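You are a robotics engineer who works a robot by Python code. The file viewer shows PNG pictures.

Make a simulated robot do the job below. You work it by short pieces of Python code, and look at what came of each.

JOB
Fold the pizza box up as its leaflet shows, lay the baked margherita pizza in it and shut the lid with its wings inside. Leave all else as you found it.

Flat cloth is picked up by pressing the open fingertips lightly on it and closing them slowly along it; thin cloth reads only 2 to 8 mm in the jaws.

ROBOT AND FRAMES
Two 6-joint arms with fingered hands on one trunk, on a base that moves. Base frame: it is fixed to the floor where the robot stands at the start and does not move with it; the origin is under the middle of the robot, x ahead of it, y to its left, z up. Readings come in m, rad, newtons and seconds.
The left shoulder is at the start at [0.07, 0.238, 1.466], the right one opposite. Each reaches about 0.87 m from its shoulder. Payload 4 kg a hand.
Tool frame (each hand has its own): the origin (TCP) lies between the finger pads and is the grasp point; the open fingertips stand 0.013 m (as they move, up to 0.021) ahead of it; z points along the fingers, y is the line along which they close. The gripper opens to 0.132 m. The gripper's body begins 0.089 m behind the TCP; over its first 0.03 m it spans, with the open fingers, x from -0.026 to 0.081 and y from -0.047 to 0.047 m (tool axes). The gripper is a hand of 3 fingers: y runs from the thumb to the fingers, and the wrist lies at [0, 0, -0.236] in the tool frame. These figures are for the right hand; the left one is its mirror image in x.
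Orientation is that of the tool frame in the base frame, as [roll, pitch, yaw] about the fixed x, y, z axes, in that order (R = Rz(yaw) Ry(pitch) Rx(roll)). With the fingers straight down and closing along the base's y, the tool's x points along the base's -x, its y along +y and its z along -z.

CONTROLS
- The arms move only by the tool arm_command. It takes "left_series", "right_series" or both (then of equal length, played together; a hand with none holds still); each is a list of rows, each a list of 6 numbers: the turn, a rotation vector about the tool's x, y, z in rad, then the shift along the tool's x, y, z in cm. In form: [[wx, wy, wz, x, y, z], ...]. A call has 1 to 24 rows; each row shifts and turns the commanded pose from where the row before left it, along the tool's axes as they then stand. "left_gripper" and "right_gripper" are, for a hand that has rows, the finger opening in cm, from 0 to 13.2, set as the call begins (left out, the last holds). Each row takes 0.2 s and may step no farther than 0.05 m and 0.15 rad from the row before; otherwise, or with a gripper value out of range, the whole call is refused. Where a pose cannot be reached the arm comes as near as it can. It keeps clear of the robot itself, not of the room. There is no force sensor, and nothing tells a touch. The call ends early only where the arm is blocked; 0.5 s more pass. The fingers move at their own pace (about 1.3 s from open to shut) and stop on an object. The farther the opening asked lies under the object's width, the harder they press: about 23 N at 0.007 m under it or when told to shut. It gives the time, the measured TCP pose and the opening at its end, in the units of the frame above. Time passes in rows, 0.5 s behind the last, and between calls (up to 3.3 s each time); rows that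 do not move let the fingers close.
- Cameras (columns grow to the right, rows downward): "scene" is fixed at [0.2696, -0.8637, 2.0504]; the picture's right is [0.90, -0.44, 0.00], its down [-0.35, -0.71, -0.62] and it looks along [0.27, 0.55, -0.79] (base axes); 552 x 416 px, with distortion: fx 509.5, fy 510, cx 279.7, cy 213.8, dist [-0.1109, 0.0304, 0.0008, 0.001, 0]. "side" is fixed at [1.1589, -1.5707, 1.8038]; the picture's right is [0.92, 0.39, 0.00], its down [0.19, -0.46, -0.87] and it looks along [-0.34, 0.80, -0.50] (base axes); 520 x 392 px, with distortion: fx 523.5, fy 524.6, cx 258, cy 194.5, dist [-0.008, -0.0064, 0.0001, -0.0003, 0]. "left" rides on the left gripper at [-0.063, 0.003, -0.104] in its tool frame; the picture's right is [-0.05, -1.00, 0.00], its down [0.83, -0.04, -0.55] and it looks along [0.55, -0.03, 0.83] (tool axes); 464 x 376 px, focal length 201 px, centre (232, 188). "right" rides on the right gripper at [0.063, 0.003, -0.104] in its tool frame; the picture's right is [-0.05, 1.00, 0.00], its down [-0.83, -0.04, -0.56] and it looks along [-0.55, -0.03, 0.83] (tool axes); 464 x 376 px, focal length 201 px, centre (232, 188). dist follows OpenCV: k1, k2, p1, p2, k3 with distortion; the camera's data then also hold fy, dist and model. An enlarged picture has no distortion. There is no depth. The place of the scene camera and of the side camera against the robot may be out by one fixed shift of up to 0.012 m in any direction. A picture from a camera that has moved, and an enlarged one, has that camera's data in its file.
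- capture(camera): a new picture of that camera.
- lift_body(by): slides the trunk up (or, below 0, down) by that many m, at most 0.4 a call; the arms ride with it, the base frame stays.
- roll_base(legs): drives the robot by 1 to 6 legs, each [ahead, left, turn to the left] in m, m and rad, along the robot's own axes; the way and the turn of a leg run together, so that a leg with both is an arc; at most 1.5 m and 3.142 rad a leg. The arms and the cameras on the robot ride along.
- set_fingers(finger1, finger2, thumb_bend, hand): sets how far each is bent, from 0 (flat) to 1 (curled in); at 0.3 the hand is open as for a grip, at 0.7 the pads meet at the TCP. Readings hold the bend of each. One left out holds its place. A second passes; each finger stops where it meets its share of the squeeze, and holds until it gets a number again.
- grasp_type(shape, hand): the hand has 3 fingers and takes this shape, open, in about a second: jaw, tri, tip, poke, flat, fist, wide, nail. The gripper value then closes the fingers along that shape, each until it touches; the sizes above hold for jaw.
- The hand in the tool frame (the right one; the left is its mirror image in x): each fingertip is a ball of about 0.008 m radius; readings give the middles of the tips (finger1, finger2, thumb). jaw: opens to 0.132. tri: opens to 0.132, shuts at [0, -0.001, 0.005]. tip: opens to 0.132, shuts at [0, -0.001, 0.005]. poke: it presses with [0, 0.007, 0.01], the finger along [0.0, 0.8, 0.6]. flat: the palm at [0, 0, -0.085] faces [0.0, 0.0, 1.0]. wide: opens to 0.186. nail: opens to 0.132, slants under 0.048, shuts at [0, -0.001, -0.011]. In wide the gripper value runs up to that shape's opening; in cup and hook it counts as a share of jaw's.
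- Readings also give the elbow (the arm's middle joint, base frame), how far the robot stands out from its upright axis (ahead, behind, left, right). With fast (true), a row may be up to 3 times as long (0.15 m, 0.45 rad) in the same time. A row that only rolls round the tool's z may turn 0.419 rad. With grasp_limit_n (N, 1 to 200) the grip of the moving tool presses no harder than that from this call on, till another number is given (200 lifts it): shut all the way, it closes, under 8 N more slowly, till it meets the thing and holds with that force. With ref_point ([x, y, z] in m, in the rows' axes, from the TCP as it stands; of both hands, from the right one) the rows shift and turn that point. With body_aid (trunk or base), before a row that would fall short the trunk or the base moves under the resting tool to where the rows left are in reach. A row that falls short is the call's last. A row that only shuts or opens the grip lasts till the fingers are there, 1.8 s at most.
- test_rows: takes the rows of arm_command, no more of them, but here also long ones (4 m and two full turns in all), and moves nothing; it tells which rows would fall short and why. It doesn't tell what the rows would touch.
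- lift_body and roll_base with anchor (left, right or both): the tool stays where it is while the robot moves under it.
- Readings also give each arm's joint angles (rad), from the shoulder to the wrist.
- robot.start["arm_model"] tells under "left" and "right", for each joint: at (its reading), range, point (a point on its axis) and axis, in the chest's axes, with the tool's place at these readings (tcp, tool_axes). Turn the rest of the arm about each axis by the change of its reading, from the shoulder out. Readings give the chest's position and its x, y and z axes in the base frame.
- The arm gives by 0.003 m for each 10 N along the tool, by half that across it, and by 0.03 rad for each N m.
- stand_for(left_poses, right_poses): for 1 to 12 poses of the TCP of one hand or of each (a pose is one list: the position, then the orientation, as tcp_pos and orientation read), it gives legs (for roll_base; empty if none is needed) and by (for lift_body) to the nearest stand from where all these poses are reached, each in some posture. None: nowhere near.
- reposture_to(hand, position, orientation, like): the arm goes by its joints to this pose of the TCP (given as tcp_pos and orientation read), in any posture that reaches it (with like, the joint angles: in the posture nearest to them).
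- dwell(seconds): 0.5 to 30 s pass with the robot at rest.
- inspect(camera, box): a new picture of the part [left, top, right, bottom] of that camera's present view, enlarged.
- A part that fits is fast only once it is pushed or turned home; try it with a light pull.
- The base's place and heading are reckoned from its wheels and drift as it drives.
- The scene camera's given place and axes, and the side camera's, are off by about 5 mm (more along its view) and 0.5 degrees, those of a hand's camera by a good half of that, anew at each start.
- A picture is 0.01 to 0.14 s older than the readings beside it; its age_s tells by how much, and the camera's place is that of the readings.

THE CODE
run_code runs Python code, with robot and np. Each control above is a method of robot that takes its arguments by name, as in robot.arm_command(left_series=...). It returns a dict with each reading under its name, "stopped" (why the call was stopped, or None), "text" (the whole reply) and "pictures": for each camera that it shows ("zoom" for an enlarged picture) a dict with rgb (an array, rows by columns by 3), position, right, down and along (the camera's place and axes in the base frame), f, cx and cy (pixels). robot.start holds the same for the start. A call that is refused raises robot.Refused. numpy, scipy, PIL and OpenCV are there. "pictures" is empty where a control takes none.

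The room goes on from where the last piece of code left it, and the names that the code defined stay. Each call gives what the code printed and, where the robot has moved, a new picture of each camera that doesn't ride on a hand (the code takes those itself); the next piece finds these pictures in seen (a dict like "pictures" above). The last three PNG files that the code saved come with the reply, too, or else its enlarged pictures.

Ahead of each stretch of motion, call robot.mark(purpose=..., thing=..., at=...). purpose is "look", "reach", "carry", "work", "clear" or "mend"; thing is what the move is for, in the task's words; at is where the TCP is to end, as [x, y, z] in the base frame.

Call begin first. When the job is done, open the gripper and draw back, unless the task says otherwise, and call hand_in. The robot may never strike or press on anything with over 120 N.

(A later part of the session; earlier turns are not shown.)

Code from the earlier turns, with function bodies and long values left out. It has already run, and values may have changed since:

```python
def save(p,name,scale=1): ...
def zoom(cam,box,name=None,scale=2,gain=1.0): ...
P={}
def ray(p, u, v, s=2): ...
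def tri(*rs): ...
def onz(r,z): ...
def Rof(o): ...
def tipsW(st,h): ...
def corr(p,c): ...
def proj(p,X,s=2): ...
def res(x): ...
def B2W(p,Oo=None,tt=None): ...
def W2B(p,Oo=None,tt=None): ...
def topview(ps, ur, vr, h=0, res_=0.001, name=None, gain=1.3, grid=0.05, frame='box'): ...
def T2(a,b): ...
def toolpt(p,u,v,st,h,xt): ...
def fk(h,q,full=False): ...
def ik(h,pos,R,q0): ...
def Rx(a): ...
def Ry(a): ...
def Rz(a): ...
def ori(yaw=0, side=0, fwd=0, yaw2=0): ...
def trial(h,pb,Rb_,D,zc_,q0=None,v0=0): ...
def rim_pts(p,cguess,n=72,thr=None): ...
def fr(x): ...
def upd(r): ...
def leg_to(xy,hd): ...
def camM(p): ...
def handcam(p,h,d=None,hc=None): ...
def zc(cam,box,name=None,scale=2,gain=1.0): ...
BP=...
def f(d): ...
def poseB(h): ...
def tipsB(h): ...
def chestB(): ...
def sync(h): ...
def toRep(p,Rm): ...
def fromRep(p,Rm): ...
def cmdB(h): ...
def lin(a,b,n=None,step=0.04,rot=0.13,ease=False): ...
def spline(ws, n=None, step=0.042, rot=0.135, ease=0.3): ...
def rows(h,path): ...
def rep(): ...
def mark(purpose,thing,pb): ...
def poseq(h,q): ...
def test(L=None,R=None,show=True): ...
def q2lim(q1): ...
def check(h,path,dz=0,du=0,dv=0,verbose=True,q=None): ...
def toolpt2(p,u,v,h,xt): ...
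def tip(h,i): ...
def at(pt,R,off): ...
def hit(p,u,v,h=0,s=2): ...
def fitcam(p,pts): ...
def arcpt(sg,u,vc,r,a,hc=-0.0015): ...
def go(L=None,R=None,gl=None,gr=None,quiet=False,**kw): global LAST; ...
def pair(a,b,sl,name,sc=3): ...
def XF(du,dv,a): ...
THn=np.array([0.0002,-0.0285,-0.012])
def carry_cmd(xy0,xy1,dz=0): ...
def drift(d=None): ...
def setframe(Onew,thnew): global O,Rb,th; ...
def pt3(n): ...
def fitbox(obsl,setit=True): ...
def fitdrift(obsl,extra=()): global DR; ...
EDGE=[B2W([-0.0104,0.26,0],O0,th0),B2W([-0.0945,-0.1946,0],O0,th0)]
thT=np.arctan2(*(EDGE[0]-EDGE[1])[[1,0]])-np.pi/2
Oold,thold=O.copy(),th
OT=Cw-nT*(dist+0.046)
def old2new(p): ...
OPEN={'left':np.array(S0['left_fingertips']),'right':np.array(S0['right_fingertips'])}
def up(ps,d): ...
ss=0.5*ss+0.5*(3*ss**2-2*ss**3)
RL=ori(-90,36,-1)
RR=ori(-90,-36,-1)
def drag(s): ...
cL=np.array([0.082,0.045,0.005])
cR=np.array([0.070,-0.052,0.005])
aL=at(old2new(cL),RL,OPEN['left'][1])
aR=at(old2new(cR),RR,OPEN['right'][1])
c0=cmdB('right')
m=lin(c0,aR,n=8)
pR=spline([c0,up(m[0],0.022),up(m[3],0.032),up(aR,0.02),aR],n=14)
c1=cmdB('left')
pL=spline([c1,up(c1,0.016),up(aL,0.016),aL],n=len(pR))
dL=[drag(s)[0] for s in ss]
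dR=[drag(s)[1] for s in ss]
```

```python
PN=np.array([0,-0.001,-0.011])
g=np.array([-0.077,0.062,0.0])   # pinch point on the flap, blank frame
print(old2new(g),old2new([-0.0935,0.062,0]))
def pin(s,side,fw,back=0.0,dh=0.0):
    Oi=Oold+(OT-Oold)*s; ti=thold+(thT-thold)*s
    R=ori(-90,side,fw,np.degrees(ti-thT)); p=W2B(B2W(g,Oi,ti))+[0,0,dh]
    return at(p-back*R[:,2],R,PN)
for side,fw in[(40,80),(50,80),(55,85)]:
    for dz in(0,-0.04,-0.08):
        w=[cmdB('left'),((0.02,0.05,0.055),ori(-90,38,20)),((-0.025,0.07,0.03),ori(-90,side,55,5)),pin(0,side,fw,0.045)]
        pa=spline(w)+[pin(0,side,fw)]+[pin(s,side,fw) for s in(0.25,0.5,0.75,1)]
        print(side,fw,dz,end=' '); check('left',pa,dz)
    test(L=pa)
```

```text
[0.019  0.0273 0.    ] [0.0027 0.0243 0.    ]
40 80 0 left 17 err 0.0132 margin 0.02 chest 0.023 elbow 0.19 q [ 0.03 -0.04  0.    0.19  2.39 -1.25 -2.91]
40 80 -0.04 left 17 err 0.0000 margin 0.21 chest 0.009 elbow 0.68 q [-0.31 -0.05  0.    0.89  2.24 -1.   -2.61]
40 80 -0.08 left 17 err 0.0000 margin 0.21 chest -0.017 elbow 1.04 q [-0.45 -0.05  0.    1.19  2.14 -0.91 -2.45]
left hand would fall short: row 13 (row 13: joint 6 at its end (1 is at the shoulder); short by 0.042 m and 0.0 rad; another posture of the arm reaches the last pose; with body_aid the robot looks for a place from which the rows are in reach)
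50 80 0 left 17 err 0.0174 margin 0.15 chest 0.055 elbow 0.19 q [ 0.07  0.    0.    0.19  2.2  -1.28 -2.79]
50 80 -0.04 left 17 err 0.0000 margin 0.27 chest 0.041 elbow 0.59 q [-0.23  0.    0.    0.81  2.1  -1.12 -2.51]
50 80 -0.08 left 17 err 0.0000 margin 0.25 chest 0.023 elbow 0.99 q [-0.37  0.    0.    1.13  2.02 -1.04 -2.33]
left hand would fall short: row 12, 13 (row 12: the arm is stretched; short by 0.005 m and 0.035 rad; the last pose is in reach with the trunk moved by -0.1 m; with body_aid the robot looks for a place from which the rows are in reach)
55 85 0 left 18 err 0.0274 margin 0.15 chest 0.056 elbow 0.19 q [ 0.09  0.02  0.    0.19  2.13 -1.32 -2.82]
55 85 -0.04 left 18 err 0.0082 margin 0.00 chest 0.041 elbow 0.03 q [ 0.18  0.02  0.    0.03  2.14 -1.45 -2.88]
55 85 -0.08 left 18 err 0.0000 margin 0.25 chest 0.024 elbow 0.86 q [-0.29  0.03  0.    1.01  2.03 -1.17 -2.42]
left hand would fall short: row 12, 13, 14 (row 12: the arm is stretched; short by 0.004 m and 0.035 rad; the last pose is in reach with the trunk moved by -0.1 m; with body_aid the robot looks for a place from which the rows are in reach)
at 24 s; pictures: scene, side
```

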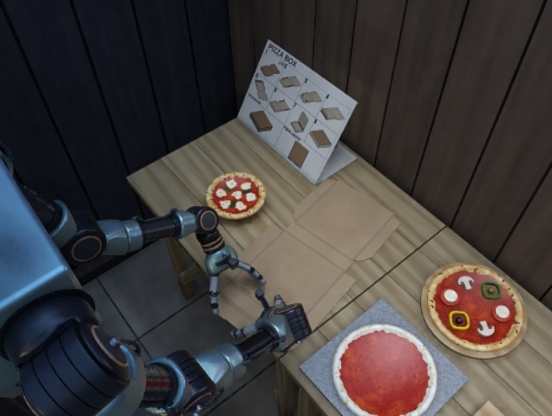

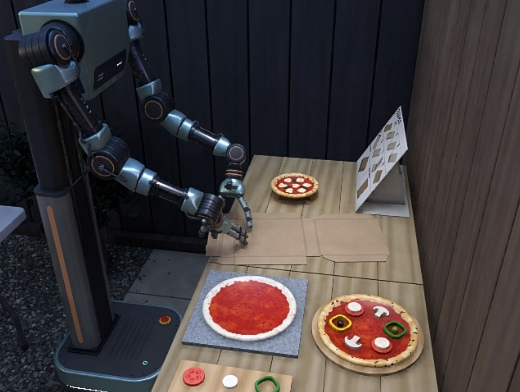

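```python
side,fw=45,80
pre=pin(0,side,fw,0.055)
c1=cmdB('left'); c0=cmdB('right')
pL=spline([c1,((0.045,0.045,0.06),ori(-90,37,14)),((-0.01,0.07,0.065),ori(-90,side,52,6)),up(pre,0.04)])
hovR=at((0.018,-0.19,0.045),ori(0,-30),THn)
pR=spline([c0,((0.06,-0.07,0.06),ori(-78,-35)),up(hovR,0.04)],n=max(len(pL),14))
pL=spline([c1,((0.045,0.045,0.06),ori(-90,37,14)),((-0.01,0.07,0.065),ori(-90,side,52,6)),up(pre,0.04)],n=len(pR))
check('left',pL); check('right',pR)
mark('reach','pizza box front flap',pre[0])
r=go(L=pL,R=pR,gl=4.0,gr=4.0)
if r:
    r=upd(robot.lift_body(by=-0.04)); print(r['stopped']); sync('left'); sync('right'); rep()
P['c']=zc('left',[0,0,464,376],'c.png',2,1.2)
P['b']=zc('side',[150,170,320,295],'b.png',2,1.4)
```

```text
left 14 err 0.0000 margin 0.28 chest 0.051 elbow 0.87 q [-0.23 -0.08  0.    0.87  2.31 -0.92 -2.63]
right 14 err 0.0000 margin 0.32 chest 0.086 elbow 1.02 q [-0.02  0.1   0.    1.52  0.63 -1.5  -1.6 ]
left tcp [-0.0199  0.0503  0.0501] err mm [-3.4 -2.2  3.7] rot [-0.004 -0.01   0.001] gap 0.0396 q [-0.255, -0.086, 0.0, 0.894, 2.316, -0.927, -2.628]
   tips [[-0.0309, 0.0469, 0.0795], [-0.0179, 0.0676, 0.0777], [-0.0346, 0.0567, 0.0228]] tool [[-0.0124, 0.0271, -0.0103], [0.0121, 0.0282, -0.0113], [0.0004, -0.0291, -0.0125]]
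right tcp [ 0.0155 -0.1588  0.0887] err mm [-2.7  0.6 -0.1] rot [-0.001 -0.005 -0.003] gap 0.0396 q [-0.037, 0.099, 0.0, 1.543, 0.625, -1.504, -1.592]
   tips [[0.0039, -0.1398, 0.1112], [0.0271, -0.1397, 0.1123], [0.0153, -0.1897, 0.0855]] tool [[0.0116, 0.0277, -0.0101], [-0.0116, 0.0283, -0.0109], [0.0002, -0.0284, -0.0126]]
chest [-0.3909 -0.0094  0.6638] t 27.3
None
left tcp [-0.0185  0.0514  0.0097] err mm [0. 0. 0.] rot [ 0. -0. -0.] gap 0.0396 q [-0.25, -0.084, 0.0, 0.883, 2.32, -0.93, -2.632]
   tips [[-0.0294, 0.048, 0.0391], [-0.0164, 0.0687, 0.0373], [-0.0331, 0.0578, -0.0176]] tool [[-0.0124, 0.0271, -0.0103], [0.0121, 0.0282, -0.0113], [0.0004, -0.0291, -0.0125]]
right tcp [ 0.0163 -0.1585  0.0486] err mm [0. 0. 0.] rot [ 0.  0. -0.] gap 0.0396 q [-0.033, 0.099, 0.0, 1.538, 0.625, -1.506, -1.597]
   tips [[0.0046, -0.1397, 0.0712], [0.0278, -0.1395, 0.0723], [0.0162, -0.1894, 0.0453]] tool [[0.0116, 0.0277, -0.0101], [-0.0116, 0.0283, -0.0109], [0.0002, -0.0284, -0.0126]]
chest [-0.39   -0.0097  0.6254] t 28.3
at 28 s; pictures: scene, side, c.png, b.png
```

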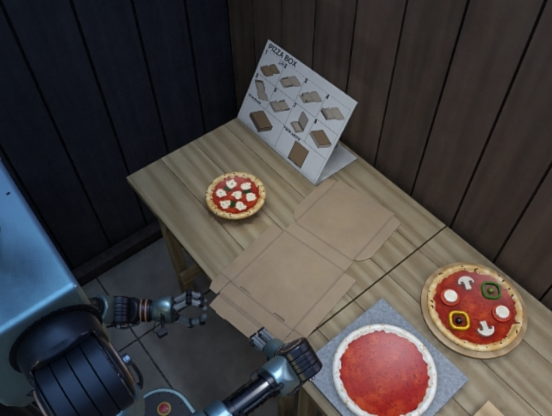

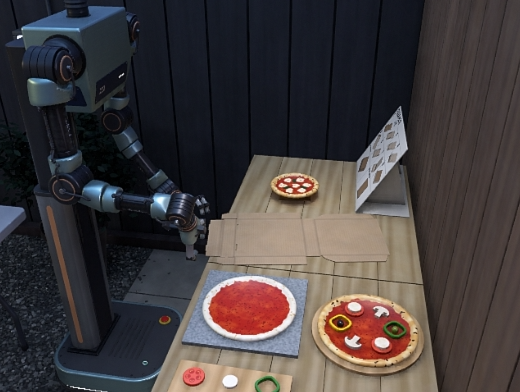

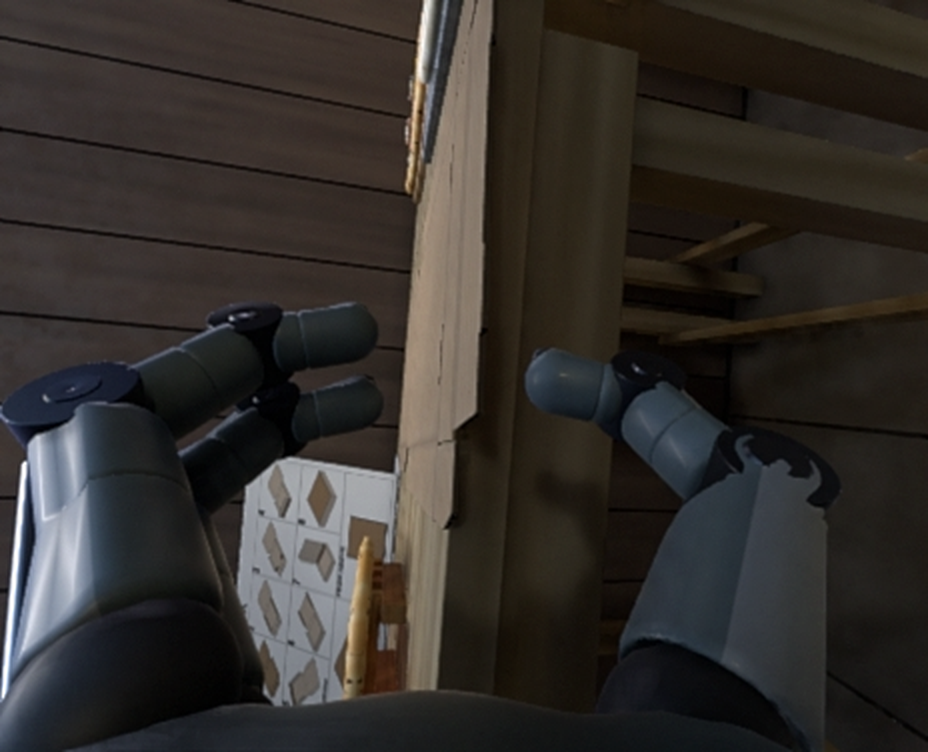

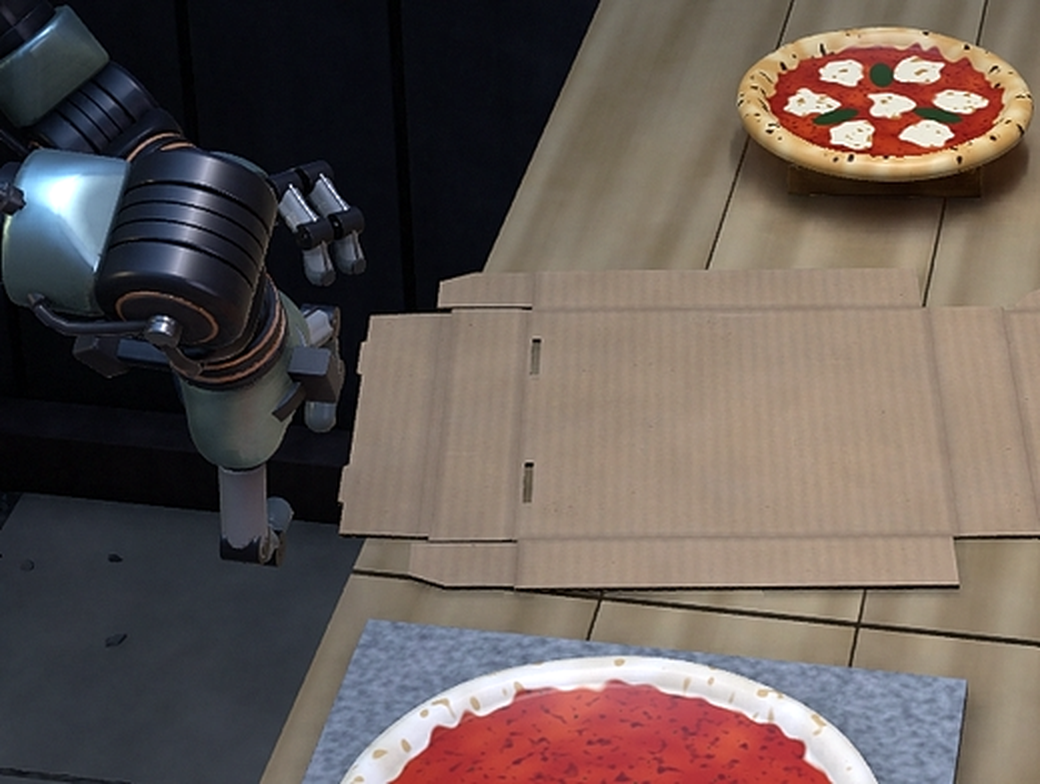

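```python
g=np.array([-0.075,0.060,0.0])
gp=pin(0,side,fw,0,-0.0005)
mark('reach','pizza box front flap',gp[0])
go(L=lin(cmdB('left'),gp,n=3,ease=True),quiet=True)
go(L=[gp],gl=0,grasp_limit_n=20)
P['c']=zc('left',[100,80,380,300],'c.png',2,1.3)
```

```text
left tcp [0.0299 0.019  0.0007] err mm [-0.5 -0.4  1.6] rot [-0.    -0.012  0.002] gap 0.0002 q [-0.051, -0.133, 0.0, 0.628, 2.358, -0.93, -2.73]
   tips [[0.0151, 0.015, 0.0082], [0.0287, 0.0353, 0.0072], [0.018, 0.0264, -0.0076]] tool [[-0.0124, 0.0049, -0.0107], [0.012, 0.0067, -0.011], [0.0004, -0.0099, -0.013]]
right tcp [ 0.0164 -0.1586  0.0483] err mm [ 0.1 -0.1 -0.3] rot [-0.001  0.004 -0.001] gap 0.0396 q [-0.033, 0.099, 0.0, 1.536, 0.625, -1.504, -1.599]
   tips [[0.0048, -0.1398, 0.0709], [0.028, -0.1396, 0.0719], [0.0163, -0.1895, 0.045]] tool [[0.0116, 0.0277, -0.0101], [-0.0116, 0.0283, -0.0109], [0.0002, -0.0284, -0.0126]]
chest [-0.3896 -0.0097  0.6244] t 32.3
at 32 s; pictures: scene, side, c.png
```

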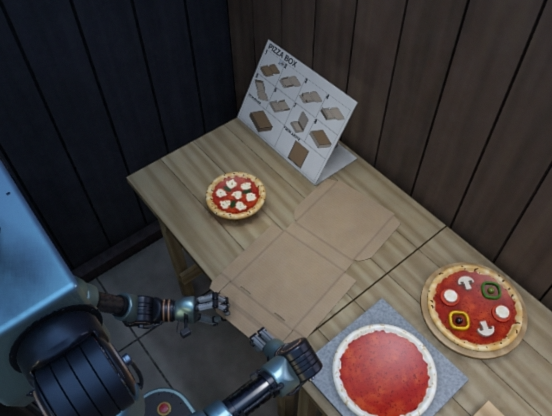

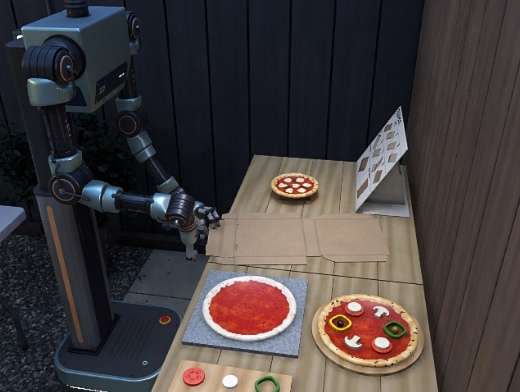

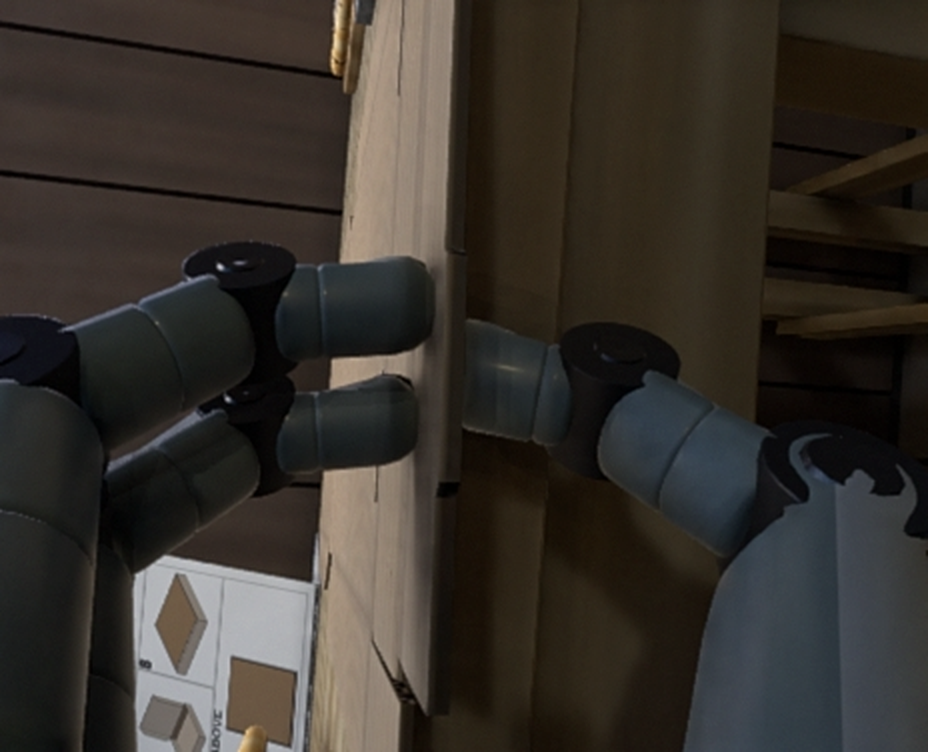

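```python
ss=np.arange(1,9)/8; ss=0.4*ss+0.6*(3*ss**2-2*ss**3)
dL=[pin(s,side,fw,0,-0.0005) for s in ss]
mark('carry','pizza box',dL[-1][0])
go(L=dL)
P['s']=zc('scene',[170,180,400,370],'a.png',2,1.3)
P['d']=zc('side',[160,190,385,290],'b.png',2,1.3)
P['a']=zc('right',[0,0,464,376],'c.png',2,1.2)
```

```text
left tcp [-0.0662  0.0518 -0.0013] err mm [ 1.  -0.4 -0.4] rot [-0.003 -0.008  0.002] gap 0.0002 q [-0.262, -0.021, 0.0, 0.834, 2.185, -1.07, -2.573]
   tips [[-0.0815, 0.0506, 0.0063], [-0.0648, 0.0683, 0.0043], [-0.0768, 0.0606, -0.0092]] tool [[-0.0124, 0.0049, -0.0107], [0.012, 0.0058, -0.0113], [-0.0002, -0.0095, -0.0127]]
right tcp [ 0.0166 -0.1584  0.0483] err mm [ 0.2  0.2 -0.3] rot [-0.001  0.004 -0.001] gap 0.0396 q [-0.033, 0.099, 0.0, 1.534, 0.625, -1.504, -1.597]
   tips [[0.0049, -0.1395, 0.0709], [0.0281, -0.1393, 0.0719], [0.0164, -0.1893, 0.045]] tool [[0.0116, 0.0277, -0.0101], [-0.0116, 0.0283, -0.0109], [0.0002, -0.0284, -0.0126]]
chest [-0.3901 -0.01    0.6239] t 34.3
at 34 s; pictures: scene, side, a.png, b.png, c.png
```

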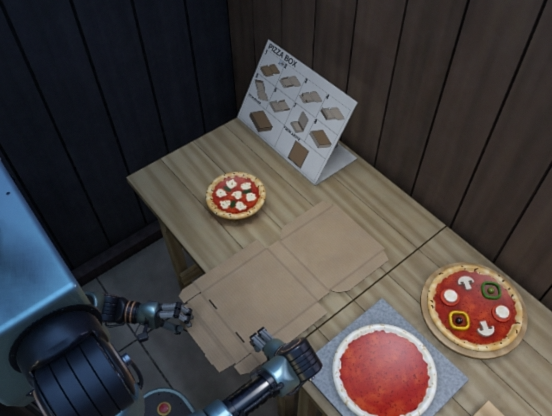

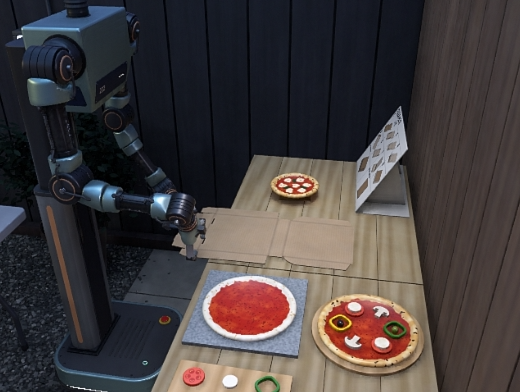

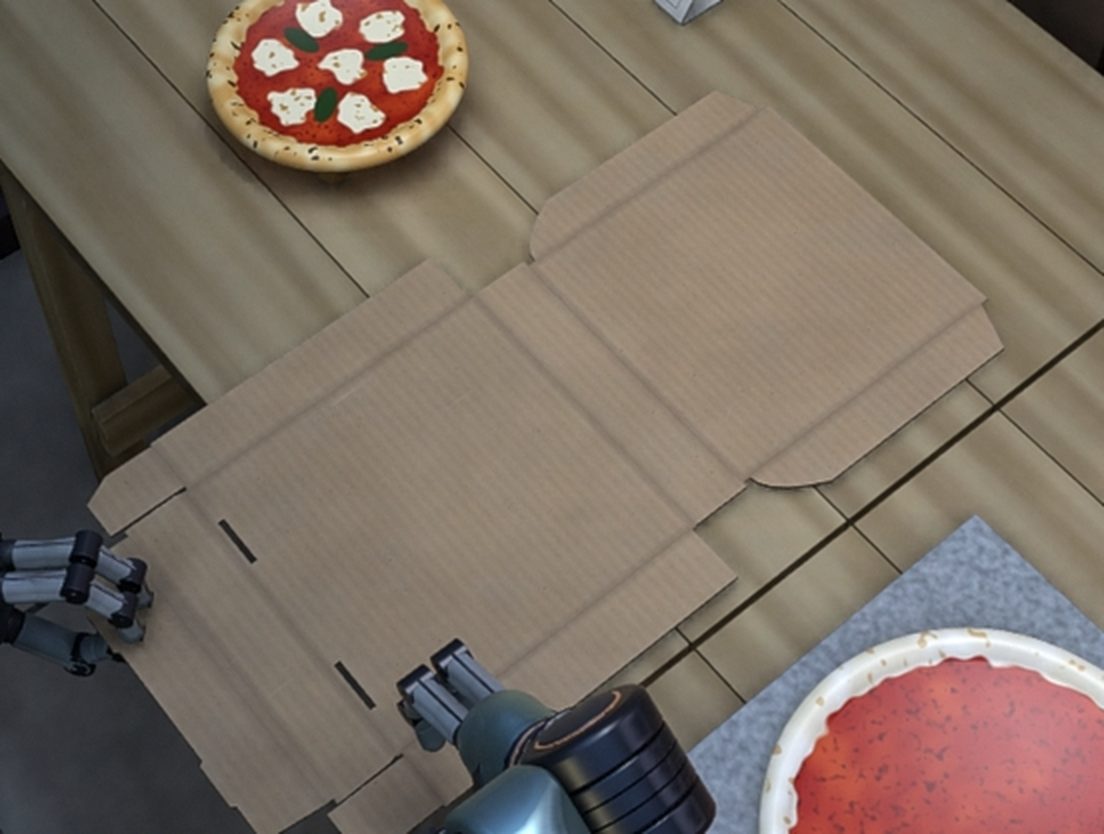

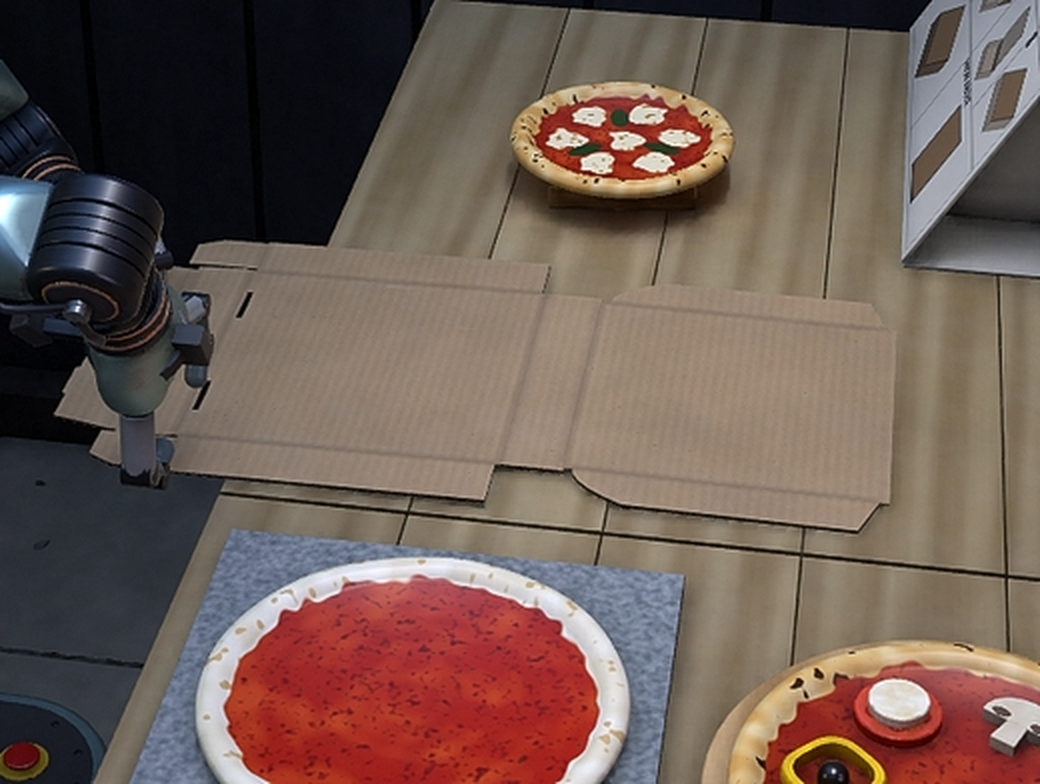

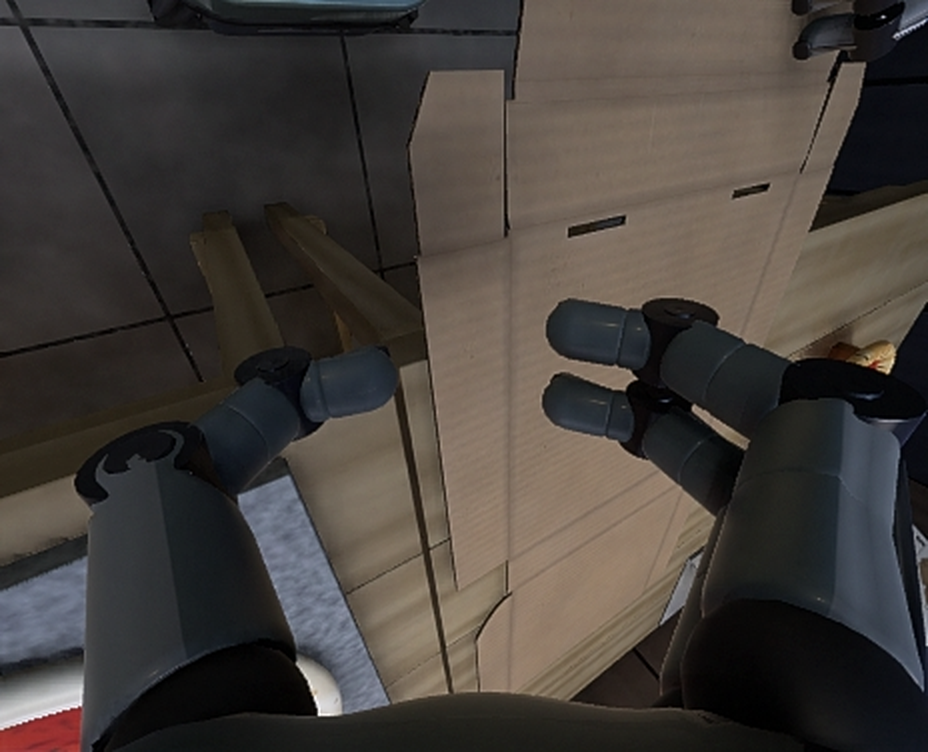

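```python
fitbox([(P['s'],'lidL',767,106),(P['s'],'lidR',987,299),(P['s'],'wingR_far',1003,347),(P['s'],'wallL_back',430,259),(P['s'],'sLo',224,519),(P['s'],'sRo',375,705),(P['s'],'wallR_back',737,578),(P['s'],'wallL_front',151,444),
        (P['d'],'lidR',890,502),(P['d'],'lidL',895,332),(P['d'],'wallL_back',549,266),(P['d'],'wallR_back',484,499),(P['d'],'wingR_far',861,528)])
print('edge',W2B(EDGE[0]),W2B(EDGE[1]))
for n,u,v in[('wallR_front',419,257),('cornerFR',507,236),('sRo',569,237),('sLo',768,191),('wallR_back',457,590),('earR_in',504,70)]: print(n,BP[n],hit(P['a'],u,v))
for u,v in[(290,412),(100,452),(810,231)]: print('tab edge',hit(P['a'],u,v,-0.003))
sync('left')
print(chestB()[0])
HOLD85={'left':np.array([[-0.0121,0.0502,0.0062],[0.0125,0.0498,0.006],[0.0,-0.0511,0.0052]])}
RH_L=ori(-90,37,3.5)
hl=((0.135,0.012,0.0135),RH_L)
c1=cmdB('left'); bk=(c1[0]-0.05*c1[1][:,2],c1[1])
pL=spline([c1,(c1[0]-0.01*c1[1][:,2],c1[1]),bk,((-0.105,0.085,0.06),ori(-90,43,55)),((0.02,0.05,0.075),ori(-90,40,15)),up(hl,0.025),hl])
check('left',pL)
for p_,R_ in pL: print(np.round((p_+HOLD85['left']@R_.T).ravel(),3))
```

```text
box moved [0.     0.0026 0.    ] -0.00640262841165098 res [ 0.1 -1.1 -0.7 -0.9  0.   0.  -0.2  0.6 -1.1 -0.7  1.2  0.5 -0.8  0.6 -1.1 -0.2  0.2  0.2  1.4 -1.9  0.9  0.5  1.1  3.3 -2.1  1.8]
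edge [0.046  0.2255 0.    ] [ 0.046  -0.2368  0.    ]
wallR_front (0, -0.1542) [ 0.0005 -0.1536  0.    ]
cornerFR (0, -0.114) [-0.0004 -0.1134  0.    ]
sRo (0.006, -0.0802) [ 0.0058 -0.0791  0.    ]
sLo (0.006, 0.0802) [0.0054 0.0797 0.    ]
wallR_back (0.2267, -0.1542) [ 0.2354 -0.1523  0.    ]
earR_in (-0.0553, -0.1152) [-0.0553 -0.1155  0.    ]
tab edge [ 0.0506 -0.2137 -0.003 ]
tab edge [ 0.042  -0.2709 -0.003 ]
tab edge [ 0.0436  0.1656 -0.003 ]
[-0.3901 -0.0126  0.6239]
Traceback (most recent call last):
  File "code48", line 12, in <module>
    pL=spline([c1,(c1[0]-0.01*c1[1][:,2],c1[1]),bk,((-0.105,0.085,0.06),ori(-90,43,55)),((0.02,0.05,0.075),ori(-90,40,15)),up(hl,0.025),hl])
                                                                                                                           ~~^^^^^^^^^^
  File "code40", line 10, in up
    def up(ps,d): return (ps[0]+[0,0,d],ps[1])
                          ~~~~~^~~~~~~~
TypeError: can only concatenate tuple (not "list") to tuple
at 34 s; pictures: none, as the robot has not moved
```

```python
def up(ps,d): return (np.array(ps[0],float)+[0,0,d],ps[1])
pL=[(c1[0]-0.002*c1[1][:,2],c1[1])]
pL+=spline([pL[0],(c1[0]-0.035*c1[1][:,2],c1[1]),((-0.115,0.09,0.05),ori(-90,44,62)),((-0.02,0.06,0.085),ori(-90,41,25)),up(hl,0.025),hl])
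check('left',pL)
for p_,R_ in pL: print(np.round((p_+HOLD85['left']@R_.T).ravel(),3))
def wallpt(sg,u,a,r=0.029,off=0.0112,vc=0.1115):
    a=np.radians(a); return np.array([u,sg*(vc+r*np.cos(a)+off*np.sin(a)),r*np.sin(a)-off*np.cos(a)])
RW=ori(0,-35)
und=at((0.021,-0.1405,-0.0135),RW,THn)
pR=spline([cmdB('right'),at((0.021,-0.178,-0.008),RW,THn),at((0.021,-0.166,-0.0135),RW,THn),und],n=7)
pR=[cmdB('right')]*(len(pL)-len(pR))+pR
check('right',pR[-7:]); t=test(L=pL,R=pR)
```

```text
left 16 err 0.0000 margin 0.25 chest 0.021 elbow 0.65 q [ 0.49 -0.14  0.    0.65  0.58 -1.13 -0.23]
[-0.063  0.038  0.049 -0.046  0.055  0.046 -0.072  0.047 -0.052]
[-0.083  0.059  0.052 -0.066  0.076  0.049 -0.092  0.067 -0.049]
[-0.091  0.067  0.06  -0.075  0.085  0.056 -0.108  0.077 -0.04 ]
[-0.096  0.074  0.078 -0.08   0.092  0.072 -0.124  0.083 -0.02 ]
[-0.096  0.077  0.094 -0.081  0.095  0.086 -0.135  0.086  0.001]
[-0.087  0.076  0.102 -0.073  0.094  0.092 -0.137  0.085  0.014]
[-0.068  0.071  0.108 -0.056  0.09   0.097 -0.129  0.081  0.027]
[-0.043  0.065  0.112 -0.032  0.083  0.1   -0.113  0.075  0.039]
[-0.013  0.057  0.113 -0.004  0.075  0.1   -0.093  0.067  0.05 ]
[ 0.017  0.049  0.11   0.024  0.067  0.096 -0.07   0.059  0.058]
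[ 0.051  0.039  0.104  0.056  0.058  0.09  -0.041  0.049  0.061]
[0.097 0.025 0.094 0.101 0.044 0.079 0.002 0.035 0.059]
[0.141 0.012 0.079 0.144 0.031 0.064 0.044 0.022 0.052]
[0.173 0.002 0.063 0.174 0.022 0.048 0.073 0.012 0.043]
[ 0.185 -0.001  0.045  0.185  0.018  0.03   0.084  0.009  0.032]
[ 0.185 -0.001  0.019  0.185  0.018  0.004  0.084  0.009  0.006]
right 7 err 0.0000 margin 0.41 chest 0.178 elbow 1.22 q [ 0.05  0.01  0.    1.22  0.64 -1.32 -1.73]
every row is in reach
at 34 s; pictures: scene, side
```

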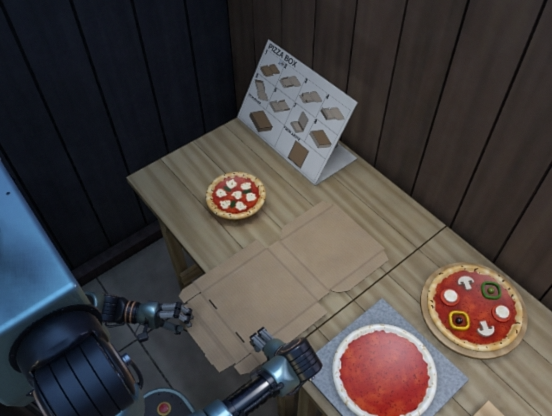

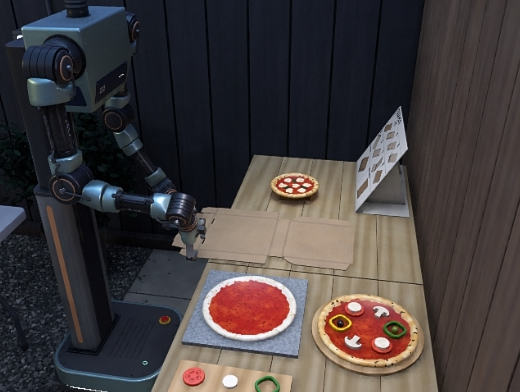

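```python
pR=spline([cmdB('right'),at((0.021,-0.178,-0.008),RW,THn),at((0.021,-0.166,-0.0135),RW,THn),und],n=len(pL))
mark('reach','pizza box side wall',und[0])
go(L=pL,R=pR,gl=8.5,grasp_limit_n=200)
P['a']=zc('right',[0,0,464,376],'a.png',2,1.2)
P['d']=zc('side',[160,190,320,290],'b.png',2,1.3)
```

```text
left tcp [0.1337 0.0091 0.0166] err mm [-1.3 -2.9  3.1] rot [ 0.001 -0.008  0.003] gap 0.0833 q [0.459, -0.143, 0.0, 0.709, 0.571, -1.141, -0.211]
   tips [[0.1835, -0.0036, 0.0243], [0.1828, 0.0156, 0.0083], [0.082, 0.0069, 0.0102]] tool [[-0.0128, 0.0502, 0.0044], [0.0121, 0.0485, 0.0056], [0.0, -0.052, 0.0035]]
right tcp [ 0.0215 -0.1095 -0.0066] err mm [0.3 0.7 0.4] rot [-0.003 -0.001  0.   ] gap 0.0396 q [0.049, 0.002, 0.0, 1.232, 0.63, -1.323, -1.728]
   tips [[0.0099, -0.0926, 0.0175], [0.0331, -0.0925, 0.0185], [0.0213, -0.14, -0.0125]] tool [[0.0116, 0.0277, -0.0101], [-0.0116, 0.0283, -0.0109], [0.0002, -0.0284, -0.0126]]
chest [-0.3914 -0.0128  0.6234] t 38.7
at 39 s; pictures: scene, side, a.png, b.png
```

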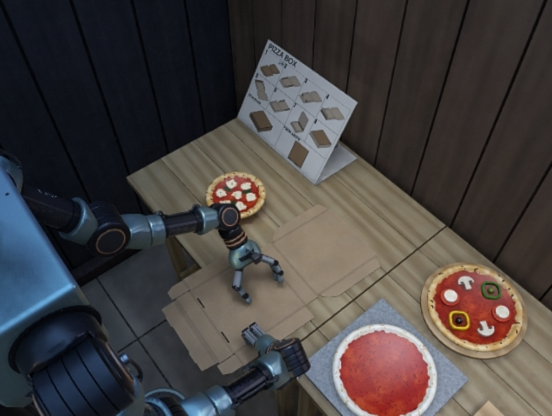

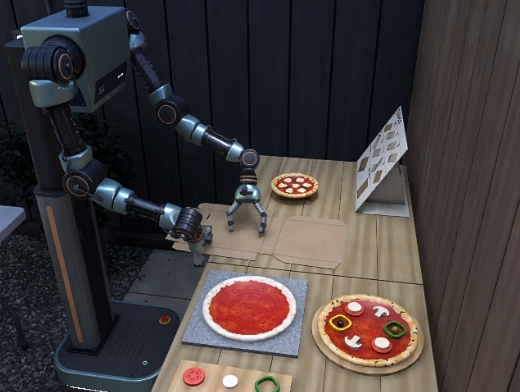

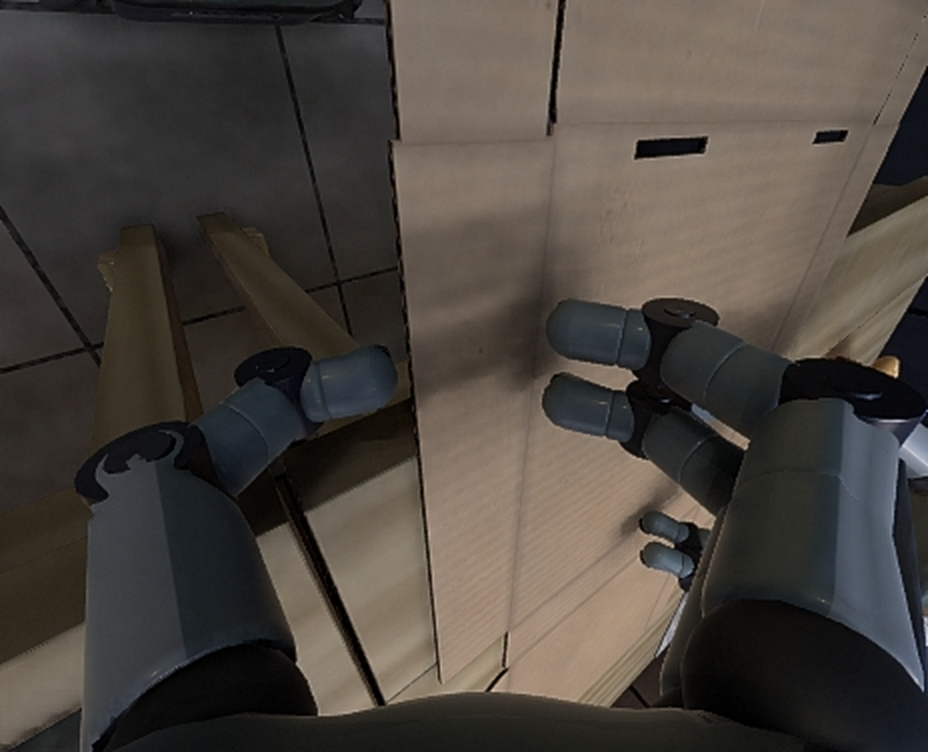

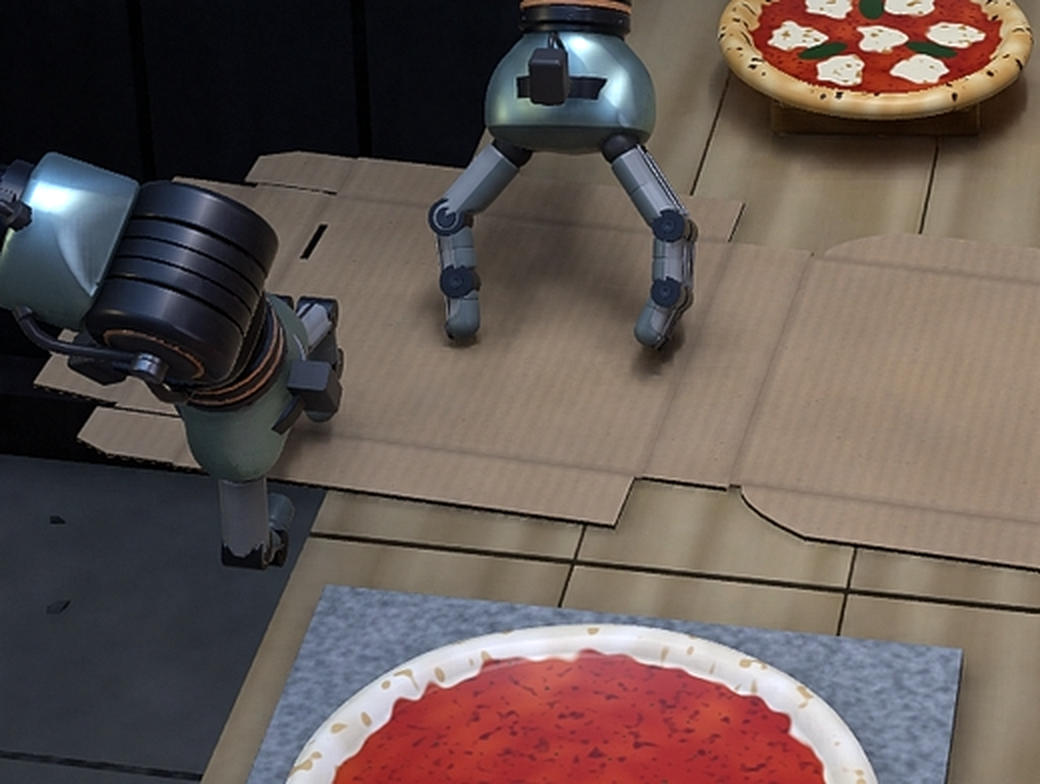

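```python
P['s']=zc('scene',[155,180,400,380],'a.png',2,1.3)
for n,u,v in[('wallR_front',393,141),('cornerFR',553,137),('sRo',634,160),('sLo',847,141),('wallR_back',440,682)]: print(n,BP[n],hit(P['a'],u,v))
```

```text
wallR_front (0, -0.1542) [-0.035  -0.1297  0.    ]
cornerFR (0, -0.114) [-0.0327 -0.0876  0.    ]
sRo (0.006, -0.0802) [-0.0247 -0.0545  0.    ]
sLo (0.006, 0.0802) [-0.0171  0.1102  0.    ]
wallR_back (0.2267, -0.1542) [ 0.196  -0.1416  0.    ]
at 39 s; pictures: a.png
```

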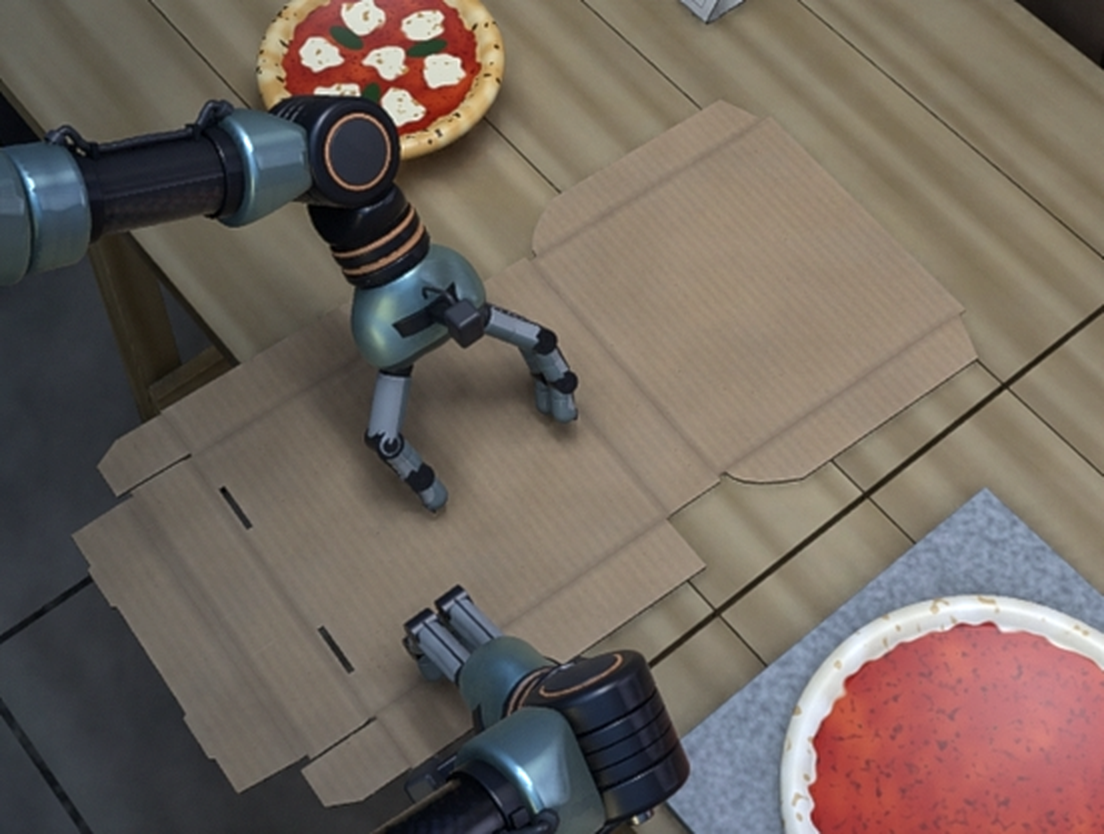

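```python
fitbox([(P['s'],'lidL',769,116),(P['s'],'lidR',964,312),(P['s'],'wingR_far',978,358),(P['s'],'sLo',225,485),(P['s'],'sRo',355,669),(P['s'],'wallR_back',705,567),(P['s'],'wallL_front',161,411),(P['s'],'earR_in',301,772),(P['s'],'earL_in',117,496),
        (P['d'],'wallL_back',743,203),(P['d'],'wallR_back',613,523)])
print('edge',W2B(EDGE[0]),W2B(EDGE[1])); rep()
for n,u,v in[('wallR_front',393,141),('cornerFR',553,137),('sRo',634,160),('sLo',847,141),('wallR_back',440,682)]: print(n,BP[n],hit(P['a'],u,v))
u0=0.053
ins=[at((u0,-0.152,-0.0135),RW,THn),at((u0,-0.1405,-0.013),RW,THn)]
arc=[at(wallpt(-1,u0+0.02*max(0,(a-35)/65),a),ori(0,-35-5*a/100),THn) for a in(8,20,33,46,59,72,84,94,100)]
check('right',ins+arc); t=test(R=ins+arc)
ext=[at(wallpt(-1,u0+0.02,a),ori(0,-42),THn) for a in(115,130)]
check('right',ins+arc+ext)
```

```text
box moved [-0.0267  0.0243  0.    ] -3.1587916079850293 res [ 0.7  0.3  1.4 -1.6 -0.2  0.1 -1.2  0.5 -0.8  1.4  0.   0.1 -0.2  0.7 -1.1 -1.  -0.5  0.1  0.5 -0.9  1.1  2. ]
edge [0.0614 0.205  0.    ] [ 0.087  -0.2566  0.    ]
left tcp [ 0.1609 -0.0063  0.0166] err mm [-1.2 -2.9  3.1] rot [ 0.001 -0.008  0.003] gap 0.0833 q [0.459, -0.143, 0.0, 0.709, 0.571, -1.141, -0.211]
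   tips [[0.2114, -0.0162, 0.0243], [0.2097, 0.0029, 0.0083], [0.1094, -0.0113, 0.0102]] tool [[-0.0128, 0.0502, 0.0044], [0.0121, 0.0485, 0.0056], [0.0, -0.052, 0.0035]]
right tcp [ 0.0555 -0.1309 -0.0066] err mm [0.3 0.8 0.4] rot [-0.003 -0.001  0.   ] gap 0.0396 q [0.049, 0.002, 0.0, 1.232, 0.63, -1.323, -1.728]
   tips [[0.043, -0.1146, 0.0175], [0.0661, -0.1133, 0.0185], [0.057, -0.1614, -0.0125]] tool [[0.0116, 0.0277, -0.0101], [-0.0116, 0.0283, -0.0109], [0.0002, -0.0284, -0.0126]]
chest [-0.3622 -0.0571  0.6234] t 38.7
wallR_front (0, -0.1542) [ 0.0001 -0.1541  0.    ]
cornerFR (0, -0.114) [ 0.0001 -0.112   0.    ]
sRo (0.006, -0.0802) [ 0.0063 -0.0786  0.    ]
sLo (0.006, 0.0802) [0.0048 0.0864 0.    ]
wallR_back (0.2267, -0.1542) [ 0.2315 -0.1533  0.    ]
right 11 err 0.0000 margin 0.35 chest 0.117 elbow 1.25 q [ 0.06 -0.05  0.    1.33  0.66 -1.38 -1.62]
every row is in reach
right 13 err 0.0000 margin 0.33 chest 0.096 elbow 1.25 q [ 0.07 -0.07  0.    1.3   0.67 -1.36 -1.64]
at 39 s; pictures: scene, side
```

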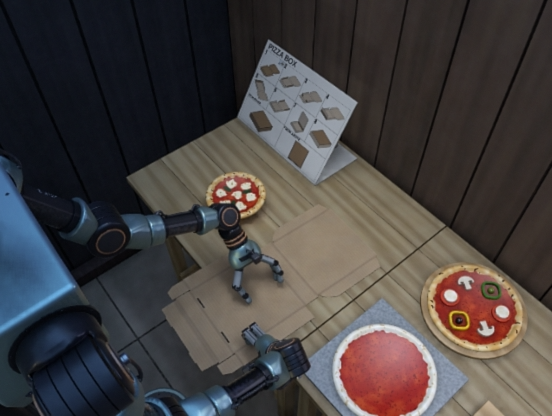

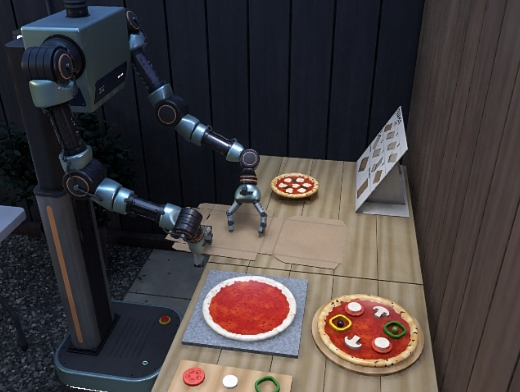

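```python
arc=[at(wallpt(-1,u0+0.02*max(0,(a-35)/65),a),RW,THn) for a in(8,20,33,46,59,72,84,94,100)]
c1=cmdB('left')
mark('work','pizza box side wall',arc[-1][0])
go(R=ins+arc,L=[up(c1,-0.0025)])
P['a']=zc('right',[0,0,464,376],'a.png',2,1.2)
P['d']=zc('side',[160,190,320,290],'b.png',2,1.3)
P['s']=zc('scene',[155,230,345,390],'c.png',2,1.3)
```

```text
left tcp [ 0.1647 -0.0038  0.0169] err mm [ 2.6 -0.5  5.9] rot [0.005 0.006 0.002] gap 0.0851 q [0.48, -0.138, 0.0, 0.679, 0.572, -1.145, -0.209]
   tips [[0.2096, -0.0141, 0.0229], [0.2232, 0.0068, 0.0099], [0.1157, -0.0095, 0.0105]] tool [[-0.0124, 0.0445, 0.0049], [0.012, 0.0586, 0.0039], [-0.0001, -0.0495, 0.0047]]
right tcp [ 0.0715 -0.0889  0.036 ] err mm [-1.7 -1.7 -1. ] rot [-0.003  0.003 -0.004] gap 0.0392 q [0.042, -0.098, 0.0, 1.375, 0.517, -1.395, -1.58]
   tips [[0.06, -0.0719, 0.0602], [0.0832, -0.072, 0.0611], [0.0707, -0.1184, 0.0323]] tool [[0.0116, 0.0277, -0.0101], [-0.0116, 0.0283, -0.0109], [0.0006, -0.0263, -0.0137]]
chest [-0.3617 -0.0578  0.6249] t 41.4
at 42 s; pictures: scene, side, a.png, b.png, c.png
```

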